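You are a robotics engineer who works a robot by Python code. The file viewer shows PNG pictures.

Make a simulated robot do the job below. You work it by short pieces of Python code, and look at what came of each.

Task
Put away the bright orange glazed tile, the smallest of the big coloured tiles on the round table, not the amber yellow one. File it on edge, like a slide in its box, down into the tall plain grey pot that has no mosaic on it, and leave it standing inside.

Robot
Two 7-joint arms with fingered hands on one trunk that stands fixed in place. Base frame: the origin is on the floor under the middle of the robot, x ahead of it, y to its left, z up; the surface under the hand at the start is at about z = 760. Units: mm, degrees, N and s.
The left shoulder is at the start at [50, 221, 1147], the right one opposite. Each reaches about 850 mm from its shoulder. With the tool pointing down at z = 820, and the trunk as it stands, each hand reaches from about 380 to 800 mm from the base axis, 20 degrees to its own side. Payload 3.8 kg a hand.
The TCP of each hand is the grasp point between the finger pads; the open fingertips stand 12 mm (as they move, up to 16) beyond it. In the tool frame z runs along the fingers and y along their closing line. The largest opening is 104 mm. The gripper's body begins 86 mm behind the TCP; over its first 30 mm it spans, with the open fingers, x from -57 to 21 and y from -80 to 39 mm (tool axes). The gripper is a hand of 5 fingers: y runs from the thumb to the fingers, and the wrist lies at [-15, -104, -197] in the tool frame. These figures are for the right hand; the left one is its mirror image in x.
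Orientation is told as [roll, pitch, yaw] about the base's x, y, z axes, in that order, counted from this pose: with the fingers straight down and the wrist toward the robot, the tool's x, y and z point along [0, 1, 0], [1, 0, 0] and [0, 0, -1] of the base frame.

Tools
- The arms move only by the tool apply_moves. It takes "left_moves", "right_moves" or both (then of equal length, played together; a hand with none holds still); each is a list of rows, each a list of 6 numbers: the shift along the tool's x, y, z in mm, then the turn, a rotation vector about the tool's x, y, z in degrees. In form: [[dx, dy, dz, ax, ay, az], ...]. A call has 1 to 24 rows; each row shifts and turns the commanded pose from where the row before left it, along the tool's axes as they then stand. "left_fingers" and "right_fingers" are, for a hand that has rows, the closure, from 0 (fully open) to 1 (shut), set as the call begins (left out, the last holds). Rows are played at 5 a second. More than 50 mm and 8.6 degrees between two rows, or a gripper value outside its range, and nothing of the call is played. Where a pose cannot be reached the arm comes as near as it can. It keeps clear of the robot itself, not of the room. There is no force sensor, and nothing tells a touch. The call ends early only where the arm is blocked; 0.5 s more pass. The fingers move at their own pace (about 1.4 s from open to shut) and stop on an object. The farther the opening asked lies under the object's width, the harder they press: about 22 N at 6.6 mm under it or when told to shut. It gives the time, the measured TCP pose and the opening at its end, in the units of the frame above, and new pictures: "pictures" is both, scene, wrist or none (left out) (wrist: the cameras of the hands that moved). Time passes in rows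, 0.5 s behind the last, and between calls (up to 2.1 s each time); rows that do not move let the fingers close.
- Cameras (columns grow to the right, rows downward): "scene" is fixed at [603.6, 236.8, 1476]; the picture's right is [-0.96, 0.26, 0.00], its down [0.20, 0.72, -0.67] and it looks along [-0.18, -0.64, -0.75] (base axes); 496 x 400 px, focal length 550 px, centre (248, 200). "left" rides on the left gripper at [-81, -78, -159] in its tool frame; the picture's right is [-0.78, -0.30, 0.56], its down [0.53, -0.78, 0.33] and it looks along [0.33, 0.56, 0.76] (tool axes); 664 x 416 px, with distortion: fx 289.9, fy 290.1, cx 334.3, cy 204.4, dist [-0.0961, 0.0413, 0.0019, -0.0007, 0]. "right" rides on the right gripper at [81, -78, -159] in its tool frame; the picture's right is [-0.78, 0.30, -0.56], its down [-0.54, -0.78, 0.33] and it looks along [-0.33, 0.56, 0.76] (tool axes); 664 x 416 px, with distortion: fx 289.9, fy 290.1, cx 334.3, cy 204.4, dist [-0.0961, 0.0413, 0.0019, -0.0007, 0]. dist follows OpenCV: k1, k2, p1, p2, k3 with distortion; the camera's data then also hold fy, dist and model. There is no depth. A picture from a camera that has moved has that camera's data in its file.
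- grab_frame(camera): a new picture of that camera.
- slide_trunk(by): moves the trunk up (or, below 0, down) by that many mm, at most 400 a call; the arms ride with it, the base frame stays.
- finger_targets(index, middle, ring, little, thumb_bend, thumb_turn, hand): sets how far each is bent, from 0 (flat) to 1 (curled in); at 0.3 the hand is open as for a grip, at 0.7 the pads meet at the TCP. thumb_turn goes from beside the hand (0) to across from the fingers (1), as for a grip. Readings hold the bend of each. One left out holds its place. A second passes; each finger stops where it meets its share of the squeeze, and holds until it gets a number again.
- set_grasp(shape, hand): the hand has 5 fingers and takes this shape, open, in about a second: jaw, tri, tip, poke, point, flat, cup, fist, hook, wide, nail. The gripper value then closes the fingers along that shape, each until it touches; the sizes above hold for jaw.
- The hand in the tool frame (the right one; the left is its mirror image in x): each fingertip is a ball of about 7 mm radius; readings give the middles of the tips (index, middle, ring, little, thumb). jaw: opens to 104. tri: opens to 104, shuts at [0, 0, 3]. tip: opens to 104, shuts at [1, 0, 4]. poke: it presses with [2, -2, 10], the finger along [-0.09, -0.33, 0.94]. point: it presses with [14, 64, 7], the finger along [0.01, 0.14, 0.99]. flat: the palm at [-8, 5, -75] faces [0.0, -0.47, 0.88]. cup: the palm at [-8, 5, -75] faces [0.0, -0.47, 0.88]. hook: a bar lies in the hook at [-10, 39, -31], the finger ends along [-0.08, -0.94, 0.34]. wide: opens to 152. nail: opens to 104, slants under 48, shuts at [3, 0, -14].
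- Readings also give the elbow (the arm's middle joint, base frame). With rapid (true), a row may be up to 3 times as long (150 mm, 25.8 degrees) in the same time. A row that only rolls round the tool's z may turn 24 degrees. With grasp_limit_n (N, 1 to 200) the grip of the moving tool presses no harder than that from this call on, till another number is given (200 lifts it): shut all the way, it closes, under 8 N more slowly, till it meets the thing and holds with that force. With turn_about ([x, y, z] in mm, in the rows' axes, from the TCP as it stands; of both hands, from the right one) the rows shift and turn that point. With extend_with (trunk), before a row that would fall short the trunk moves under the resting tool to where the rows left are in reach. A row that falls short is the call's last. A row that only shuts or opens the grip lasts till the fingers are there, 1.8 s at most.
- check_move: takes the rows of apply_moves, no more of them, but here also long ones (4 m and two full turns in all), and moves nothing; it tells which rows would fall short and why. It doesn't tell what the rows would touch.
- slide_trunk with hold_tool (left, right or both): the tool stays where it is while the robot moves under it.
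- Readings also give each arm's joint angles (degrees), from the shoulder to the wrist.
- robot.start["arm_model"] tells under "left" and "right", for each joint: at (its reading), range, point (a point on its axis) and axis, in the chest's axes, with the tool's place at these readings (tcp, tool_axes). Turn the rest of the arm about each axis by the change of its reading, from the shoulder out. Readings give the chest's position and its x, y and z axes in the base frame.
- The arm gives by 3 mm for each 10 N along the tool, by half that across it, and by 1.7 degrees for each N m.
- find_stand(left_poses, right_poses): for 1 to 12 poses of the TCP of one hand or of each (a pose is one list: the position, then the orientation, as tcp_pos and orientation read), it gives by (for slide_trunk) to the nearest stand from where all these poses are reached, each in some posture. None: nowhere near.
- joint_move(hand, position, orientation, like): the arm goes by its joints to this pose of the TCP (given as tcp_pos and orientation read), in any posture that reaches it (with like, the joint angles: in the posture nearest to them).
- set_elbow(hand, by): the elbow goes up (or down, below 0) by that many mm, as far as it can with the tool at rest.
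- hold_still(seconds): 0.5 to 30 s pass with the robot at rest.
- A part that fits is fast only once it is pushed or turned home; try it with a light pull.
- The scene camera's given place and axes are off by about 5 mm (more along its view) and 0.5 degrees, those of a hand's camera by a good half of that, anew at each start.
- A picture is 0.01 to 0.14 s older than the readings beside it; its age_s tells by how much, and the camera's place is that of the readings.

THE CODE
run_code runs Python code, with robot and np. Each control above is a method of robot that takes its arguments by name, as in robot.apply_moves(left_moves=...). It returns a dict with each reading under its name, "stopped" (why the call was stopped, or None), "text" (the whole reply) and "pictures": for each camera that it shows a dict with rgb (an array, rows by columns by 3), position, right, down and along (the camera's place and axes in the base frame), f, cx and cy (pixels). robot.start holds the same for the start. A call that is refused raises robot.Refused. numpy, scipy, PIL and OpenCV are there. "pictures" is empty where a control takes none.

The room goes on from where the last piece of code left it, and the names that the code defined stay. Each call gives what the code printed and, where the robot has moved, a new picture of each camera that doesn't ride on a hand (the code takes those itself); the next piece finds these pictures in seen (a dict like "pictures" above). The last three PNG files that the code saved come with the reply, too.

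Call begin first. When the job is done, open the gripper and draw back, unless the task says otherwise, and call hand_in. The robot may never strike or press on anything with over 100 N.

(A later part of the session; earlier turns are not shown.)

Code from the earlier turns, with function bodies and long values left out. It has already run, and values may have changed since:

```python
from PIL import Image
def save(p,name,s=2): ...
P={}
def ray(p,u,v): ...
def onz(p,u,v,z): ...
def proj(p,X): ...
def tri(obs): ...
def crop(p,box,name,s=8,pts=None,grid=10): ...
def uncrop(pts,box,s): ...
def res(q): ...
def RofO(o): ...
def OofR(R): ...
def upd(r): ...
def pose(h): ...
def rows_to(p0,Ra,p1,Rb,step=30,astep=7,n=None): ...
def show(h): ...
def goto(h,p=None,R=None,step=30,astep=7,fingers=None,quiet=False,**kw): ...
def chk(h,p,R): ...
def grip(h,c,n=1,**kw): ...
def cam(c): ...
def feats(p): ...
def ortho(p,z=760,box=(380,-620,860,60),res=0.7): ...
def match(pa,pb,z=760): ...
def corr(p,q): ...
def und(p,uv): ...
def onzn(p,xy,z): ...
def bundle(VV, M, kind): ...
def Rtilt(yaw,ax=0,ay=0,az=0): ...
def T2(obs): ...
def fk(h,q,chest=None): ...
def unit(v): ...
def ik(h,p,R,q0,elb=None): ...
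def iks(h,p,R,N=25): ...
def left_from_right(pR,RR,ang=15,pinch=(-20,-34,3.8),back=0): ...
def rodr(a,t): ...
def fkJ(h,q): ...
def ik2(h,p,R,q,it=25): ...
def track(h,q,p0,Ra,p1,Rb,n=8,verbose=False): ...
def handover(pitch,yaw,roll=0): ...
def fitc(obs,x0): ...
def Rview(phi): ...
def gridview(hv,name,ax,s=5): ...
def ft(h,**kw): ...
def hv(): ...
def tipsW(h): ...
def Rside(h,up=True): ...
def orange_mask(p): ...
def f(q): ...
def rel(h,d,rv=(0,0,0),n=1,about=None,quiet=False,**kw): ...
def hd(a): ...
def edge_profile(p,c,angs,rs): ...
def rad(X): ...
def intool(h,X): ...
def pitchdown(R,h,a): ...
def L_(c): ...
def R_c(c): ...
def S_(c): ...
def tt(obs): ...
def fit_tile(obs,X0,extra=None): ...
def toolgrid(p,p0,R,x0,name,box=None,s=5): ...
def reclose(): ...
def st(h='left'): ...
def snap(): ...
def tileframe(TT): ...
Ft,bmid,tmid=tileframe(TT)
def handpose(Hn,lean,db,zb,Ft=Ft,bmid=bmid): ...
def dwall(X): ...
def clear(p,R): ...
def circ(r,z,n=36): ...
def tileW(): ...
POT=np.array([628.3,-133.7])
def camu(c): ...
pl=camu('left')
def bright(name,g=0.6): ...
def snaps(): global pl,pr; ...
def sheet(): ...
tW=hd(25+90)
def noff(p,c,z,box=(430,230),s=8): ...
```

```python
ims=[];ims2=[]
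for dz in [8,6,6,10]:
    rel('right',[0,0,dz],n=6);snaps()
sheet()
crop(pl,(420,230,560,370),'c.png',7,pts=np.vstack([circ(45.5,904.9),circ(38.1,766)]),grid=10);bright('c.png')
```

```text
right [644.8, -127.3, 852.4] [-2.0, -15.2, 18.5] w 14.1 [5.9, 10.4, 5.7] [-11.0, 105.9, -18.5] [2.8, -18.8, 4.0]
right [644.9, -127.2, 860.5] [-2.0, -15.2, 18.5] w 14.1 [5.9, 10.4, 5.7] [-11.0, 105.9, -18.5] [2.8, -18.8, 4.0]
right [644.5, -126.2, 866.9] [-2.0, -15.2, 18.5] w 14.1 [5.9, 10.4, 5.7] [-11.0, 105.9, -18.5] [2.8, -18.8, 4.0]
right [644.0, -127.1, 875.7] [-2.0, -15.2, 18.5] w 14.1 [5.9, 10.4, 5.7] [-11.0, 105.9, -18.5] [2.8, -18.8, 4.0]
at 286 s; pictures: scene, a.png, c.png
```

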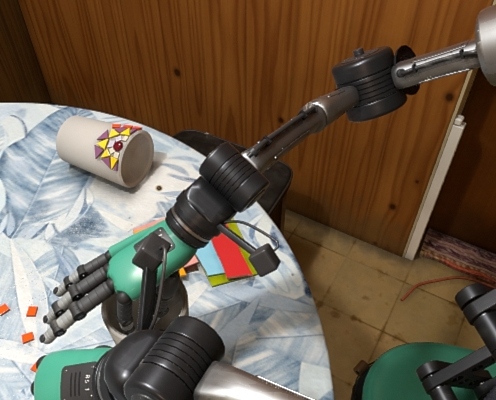

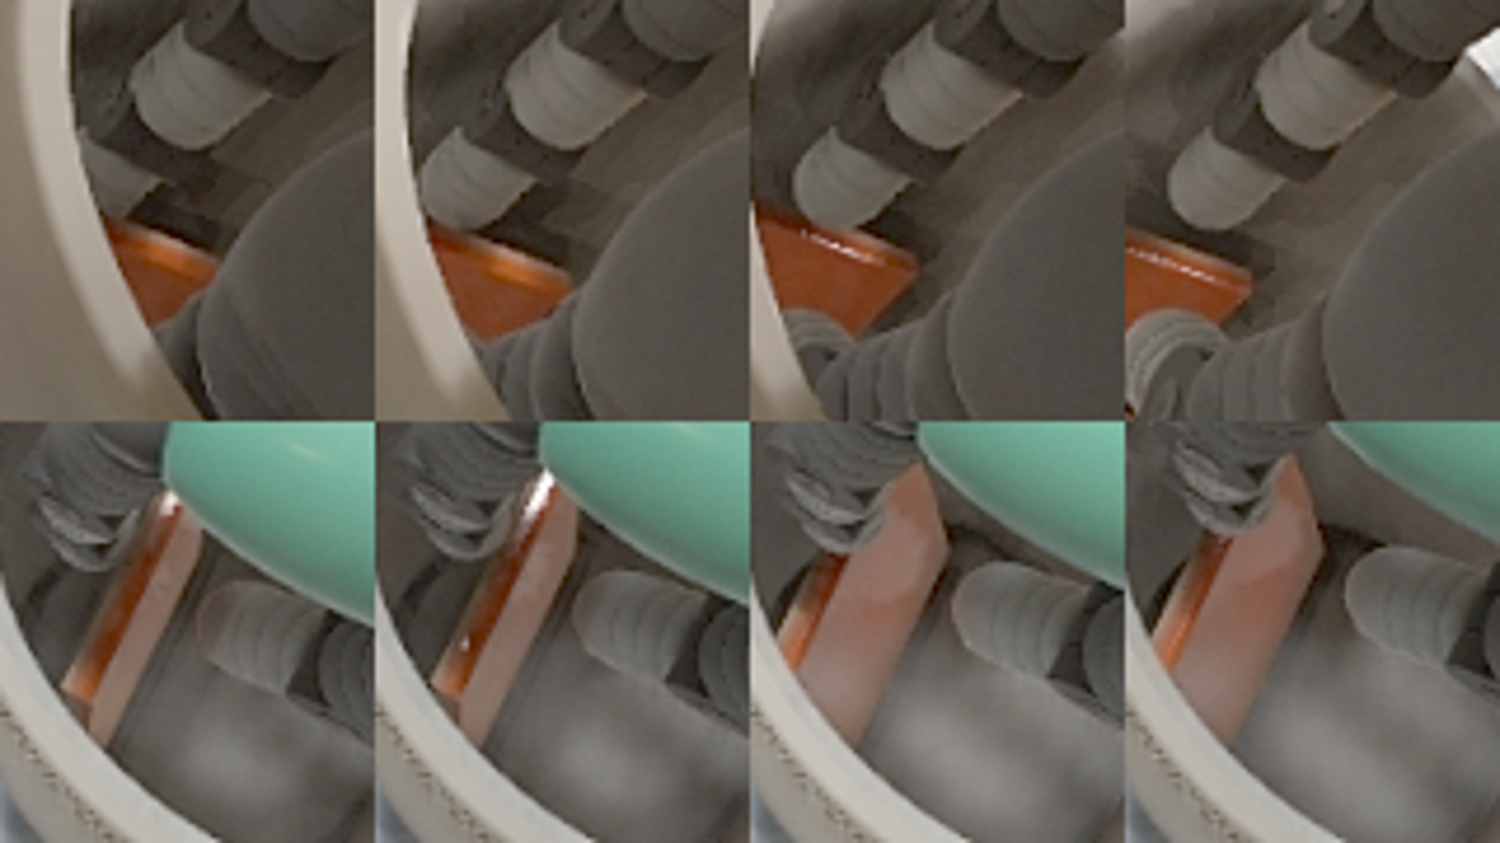

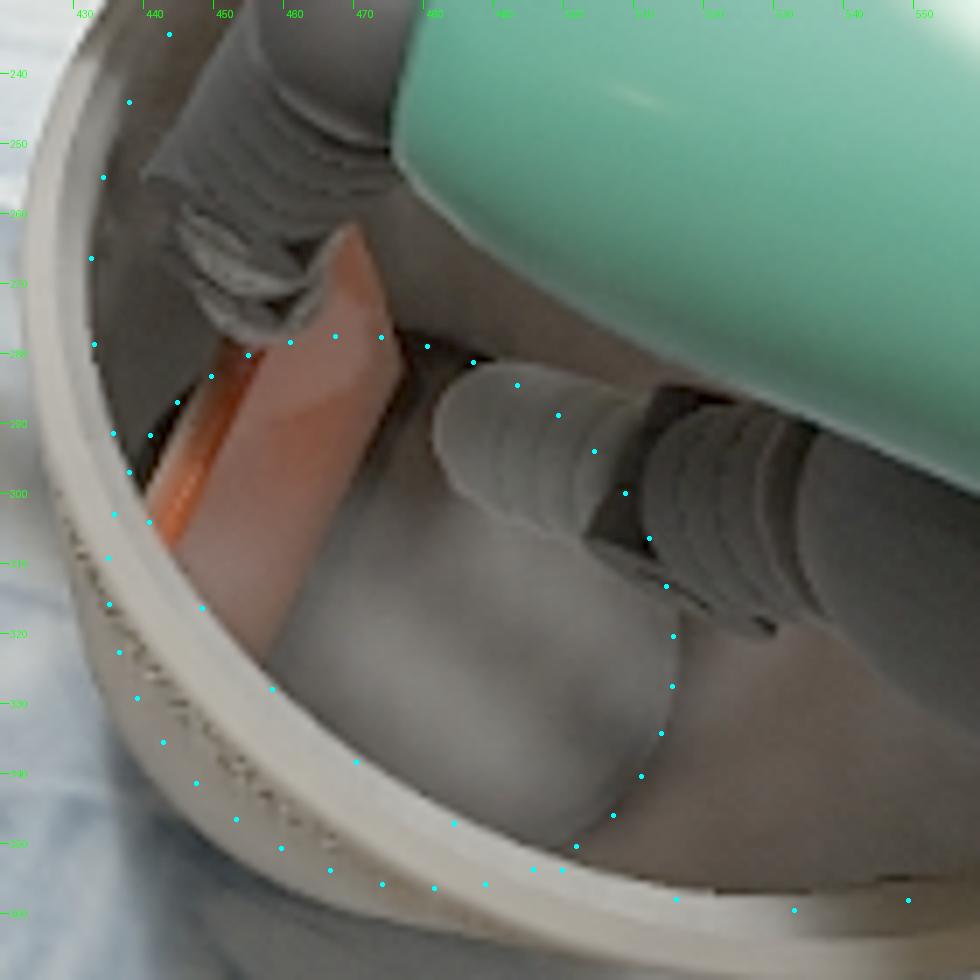

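```python
goto('left',[660,80,960],RofO([-20,0,-10]),step=20)
rel('right',-hd(25)*6+[0,0,50],n=7)
rel('right',[0,0,70],n=4)
goto('right',[600,-190,1010],RofO([0,0,18]),step=20)
pr=camu('right');save(pr,'a.png',2);F1=pr
goto('right',[500,-390,1030],RofO([0,0,10]),step=25)
upd(robot.set_grasp(shape='jaw',hand='right'));upd(robot.set_grasp(shape='jaw',hand='left'))
goto('left',[672,-45,985],RofO([0,0,0]),step=20)
F2=camu('left');save(F2,'b.png',2)
```

```text
left t 287.7 pos [660.5, 79.4, 957.5] ori [-19.8, -0.2, -10.0] w 17.6 J [106.5, 35.6, -103.3, 77.4, -88.1, 42.1, -139.5] elb [304.2, 366.4, 1173.6]
right [638.2, -129.8, 927.9] [-2.0, -15.2, 18.5] w 14.1 [5.9, 10.4, 5.7] [-11.0, 105.9, -18.5] [2.8, -18.8, 4.0]
right [638.8, -128.4, 997.5] [-2.0, -15.2, 18.5] w 14.1 [5.9, 10.4, 5.7] [-11.0, 105.9, -18.5] [2.8, -18.8, 4.0]
right t 291.9 pos [599.2, -191.3, 1008.5] ori [0.2, -0.4, 18.0] w 14.1 J [68.5, 40.9, -38.5, 96.7, 55.5, -85.6, 18.3] elb [265.2, -396.0, 1049.5]
right t 294.2 pos [500.7, -387.5, 1033.4] ori [-0.1, 0.3, 9.9] w 14.1 J [43.4, 80.7, -15.8, 108.2, 81.2, -75.0, 11.6] elb [105.7, -506.4, 1114.5]
left t 298.0 pos [672.5, -45.4, 987.9] ori [-0.1, 0.4, 0.2] w 97.1 J [114.5, 1.9, -110.7, 56.1, -96.6, 61.4, -120.1] elb [335.7, 200.3, 1211.5]
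at 298 s; pictures: scene, a.png, b.png
```

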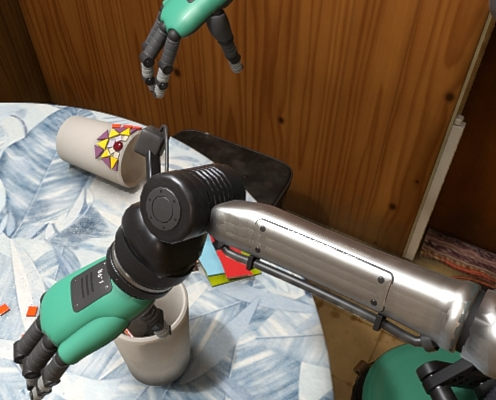

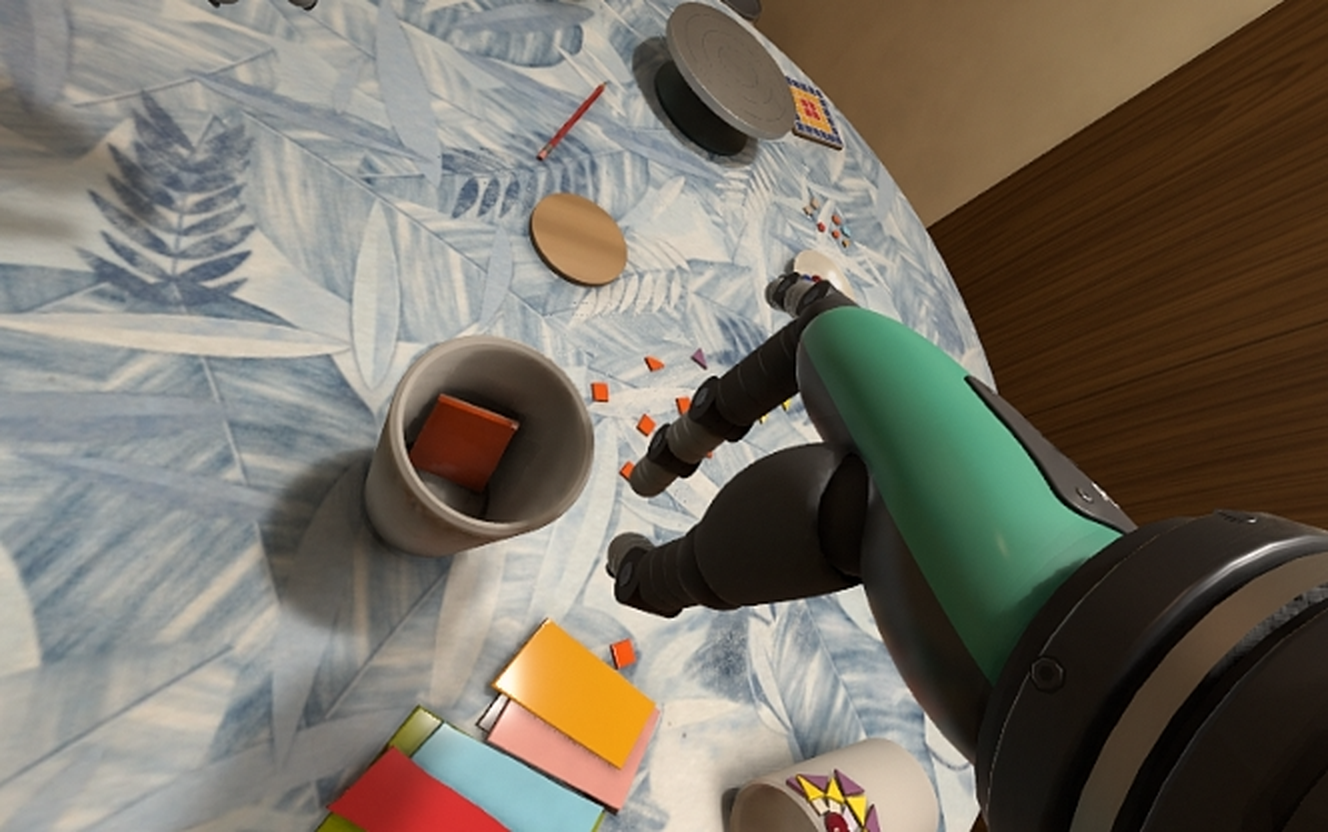

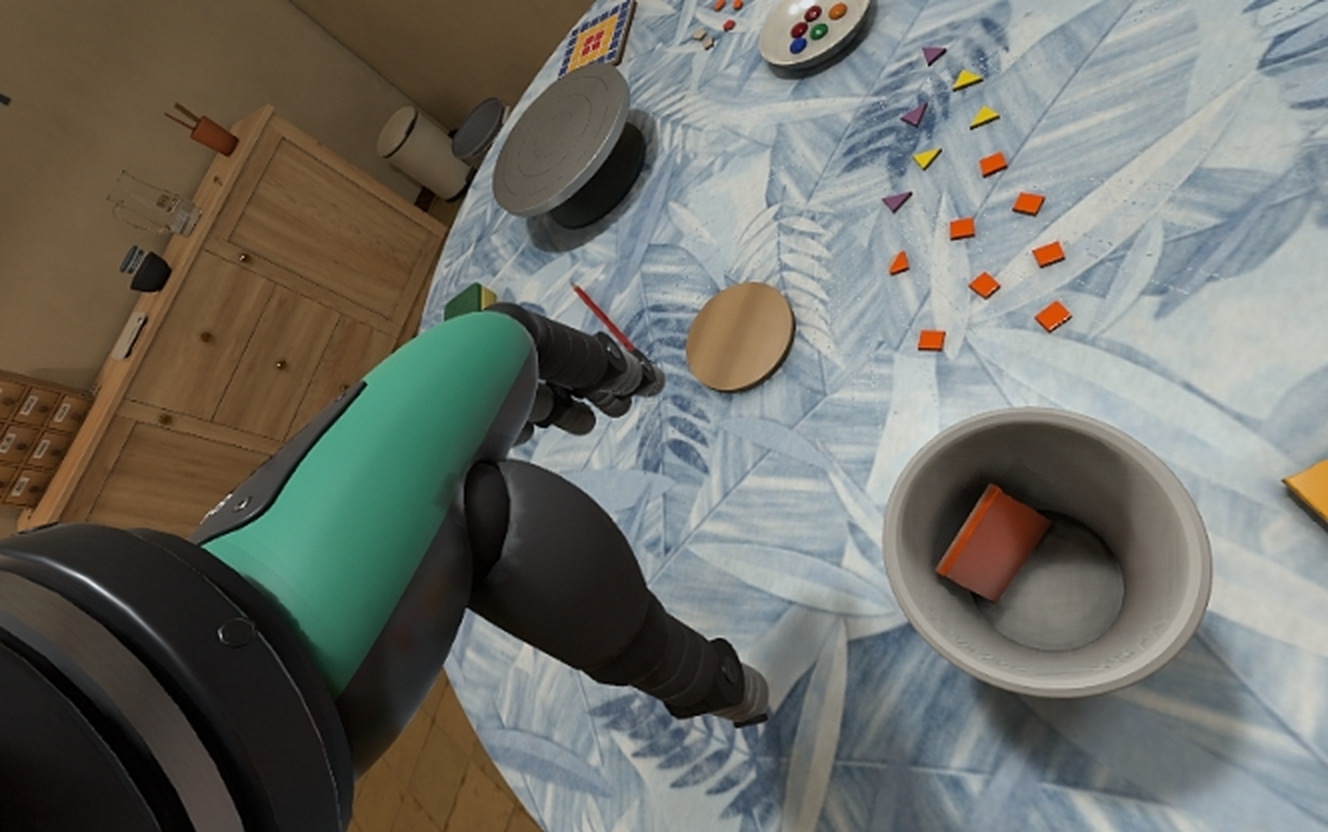

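```python
X0=np.array([[650,-97,850],[669,-141,850],[649,-156,766],[625,-105,766]])
h2=lambda p,u,v:(p,u/2-.5,v/2-.5)
W=fit_tile([('A',h2(F1,440,398)),('B',h2(F1,518,427)),('C',h2(F1,480,492)),('A',h2(F2,946,575)),('B',h2(F2,999,489)),('C',h2(F2,1052,521)),('D',h2(F2,994,601))],X0)
nf=unit(np.cross(W[2]-W[0],W[1]-W[3]));print(W,'lean',np.degrees(np.arcsin(abs(nf[2]))))
upd(robot.hold_still(seconds=20));F3=camu('left')
a=np.hstack([F2['rgb'][195:355,435:615],F3['rgb'][195:355,435:615]]);Image.fromarray(a).resize((1440,640),Image.BICUBIC).save('a.png')
goto('left',[620,60,1030],RofO([0,0,0]),step=25);goto('left',[480,230,1050],RofO([0,0,0]),step=30)
ps=cam('scene');Image.fromarray(np.hstack([P['scene']['rgb'],ps['rgb']])).resize((1488,600),Image.LANCZOS).save('b.png')
save(cam('right'),'c.png',2);st('right');st('left')
```

```text
res [ 0.4  1.7  0.5  1.7  2.   0.7 -2.   0.4 -0.5 -0.1 -0.5 -0.1 -0.5  1.5]
[[ 640.   -98.4  851.4]
 [ 661.9 -140.3  856. ]
 [ 652.9 -157.5  770.5]
 [ 627.4 -106.8  769.8]] lean 10.420924112655515
left t 322.2 pos [618.7, 61.9, 1030.0] ori [-0.3, -0.3, -0.1] w 97.1 J [124.9, 26.8, -111.5, 87.2, -99.3, 63.3, -115.5] elb [303.9, 326.5, 1255.3]
left t 324.3 pos [479.9, 228.2, 1051.1] ori [0.1, -0.3, 0.0] w 97.1 J [139.1, 70.1, -114.4, 125.2, -101.8, 72.2, -123.4] elb [153.1, 484.1, 1215.1]
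     102.2 [0.31, 0.3, 0.3, 0.32, 0.3, 0.97] [6.2, 57.5, 2.7] [-0.1, -59.7, 2.7]
     97.1 [0.31, 0.3, 0.3, 0.3, 0.34, 0.97] [-5.9, 57.6, 3.9] [-0.1, -58.5, 0.9]
at 325 s; pictures: scene, a.png, b.png, c.png
```

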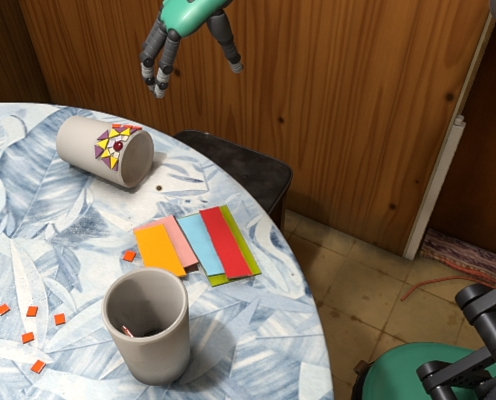

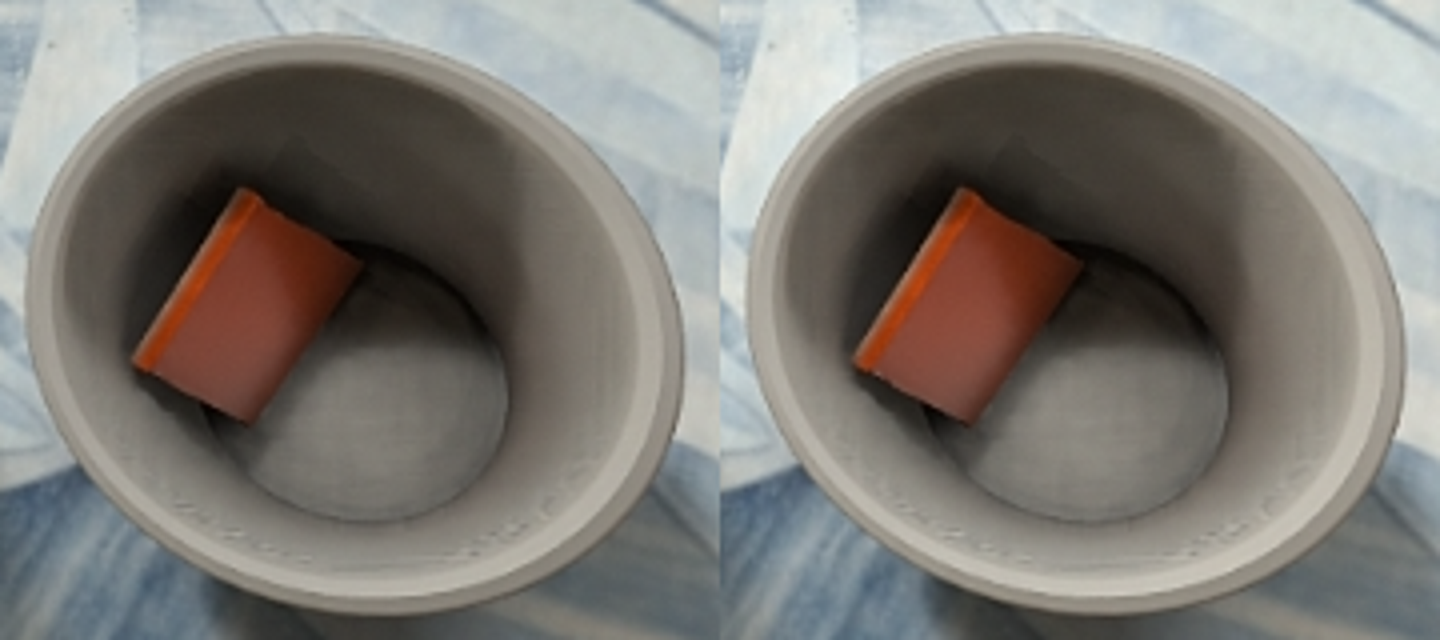

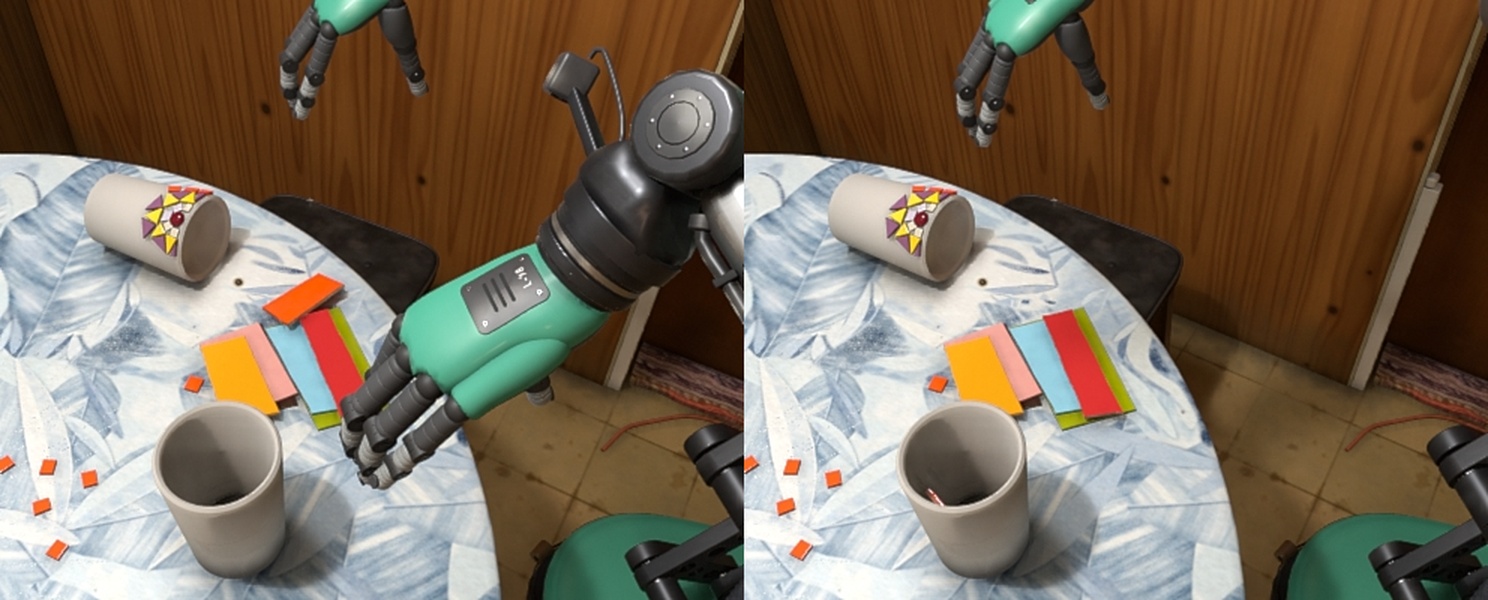

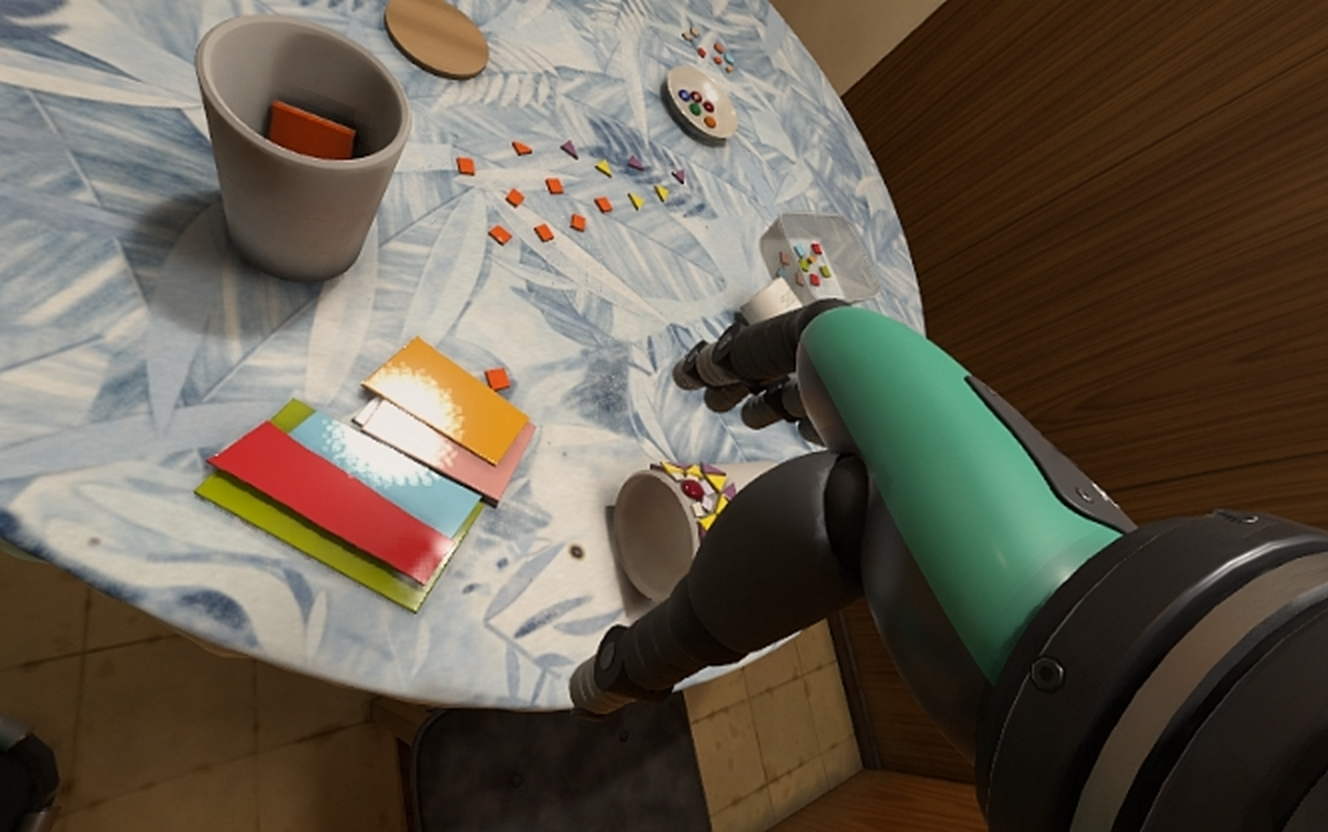

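Request:
hand_in()

```text
Handed in.
```

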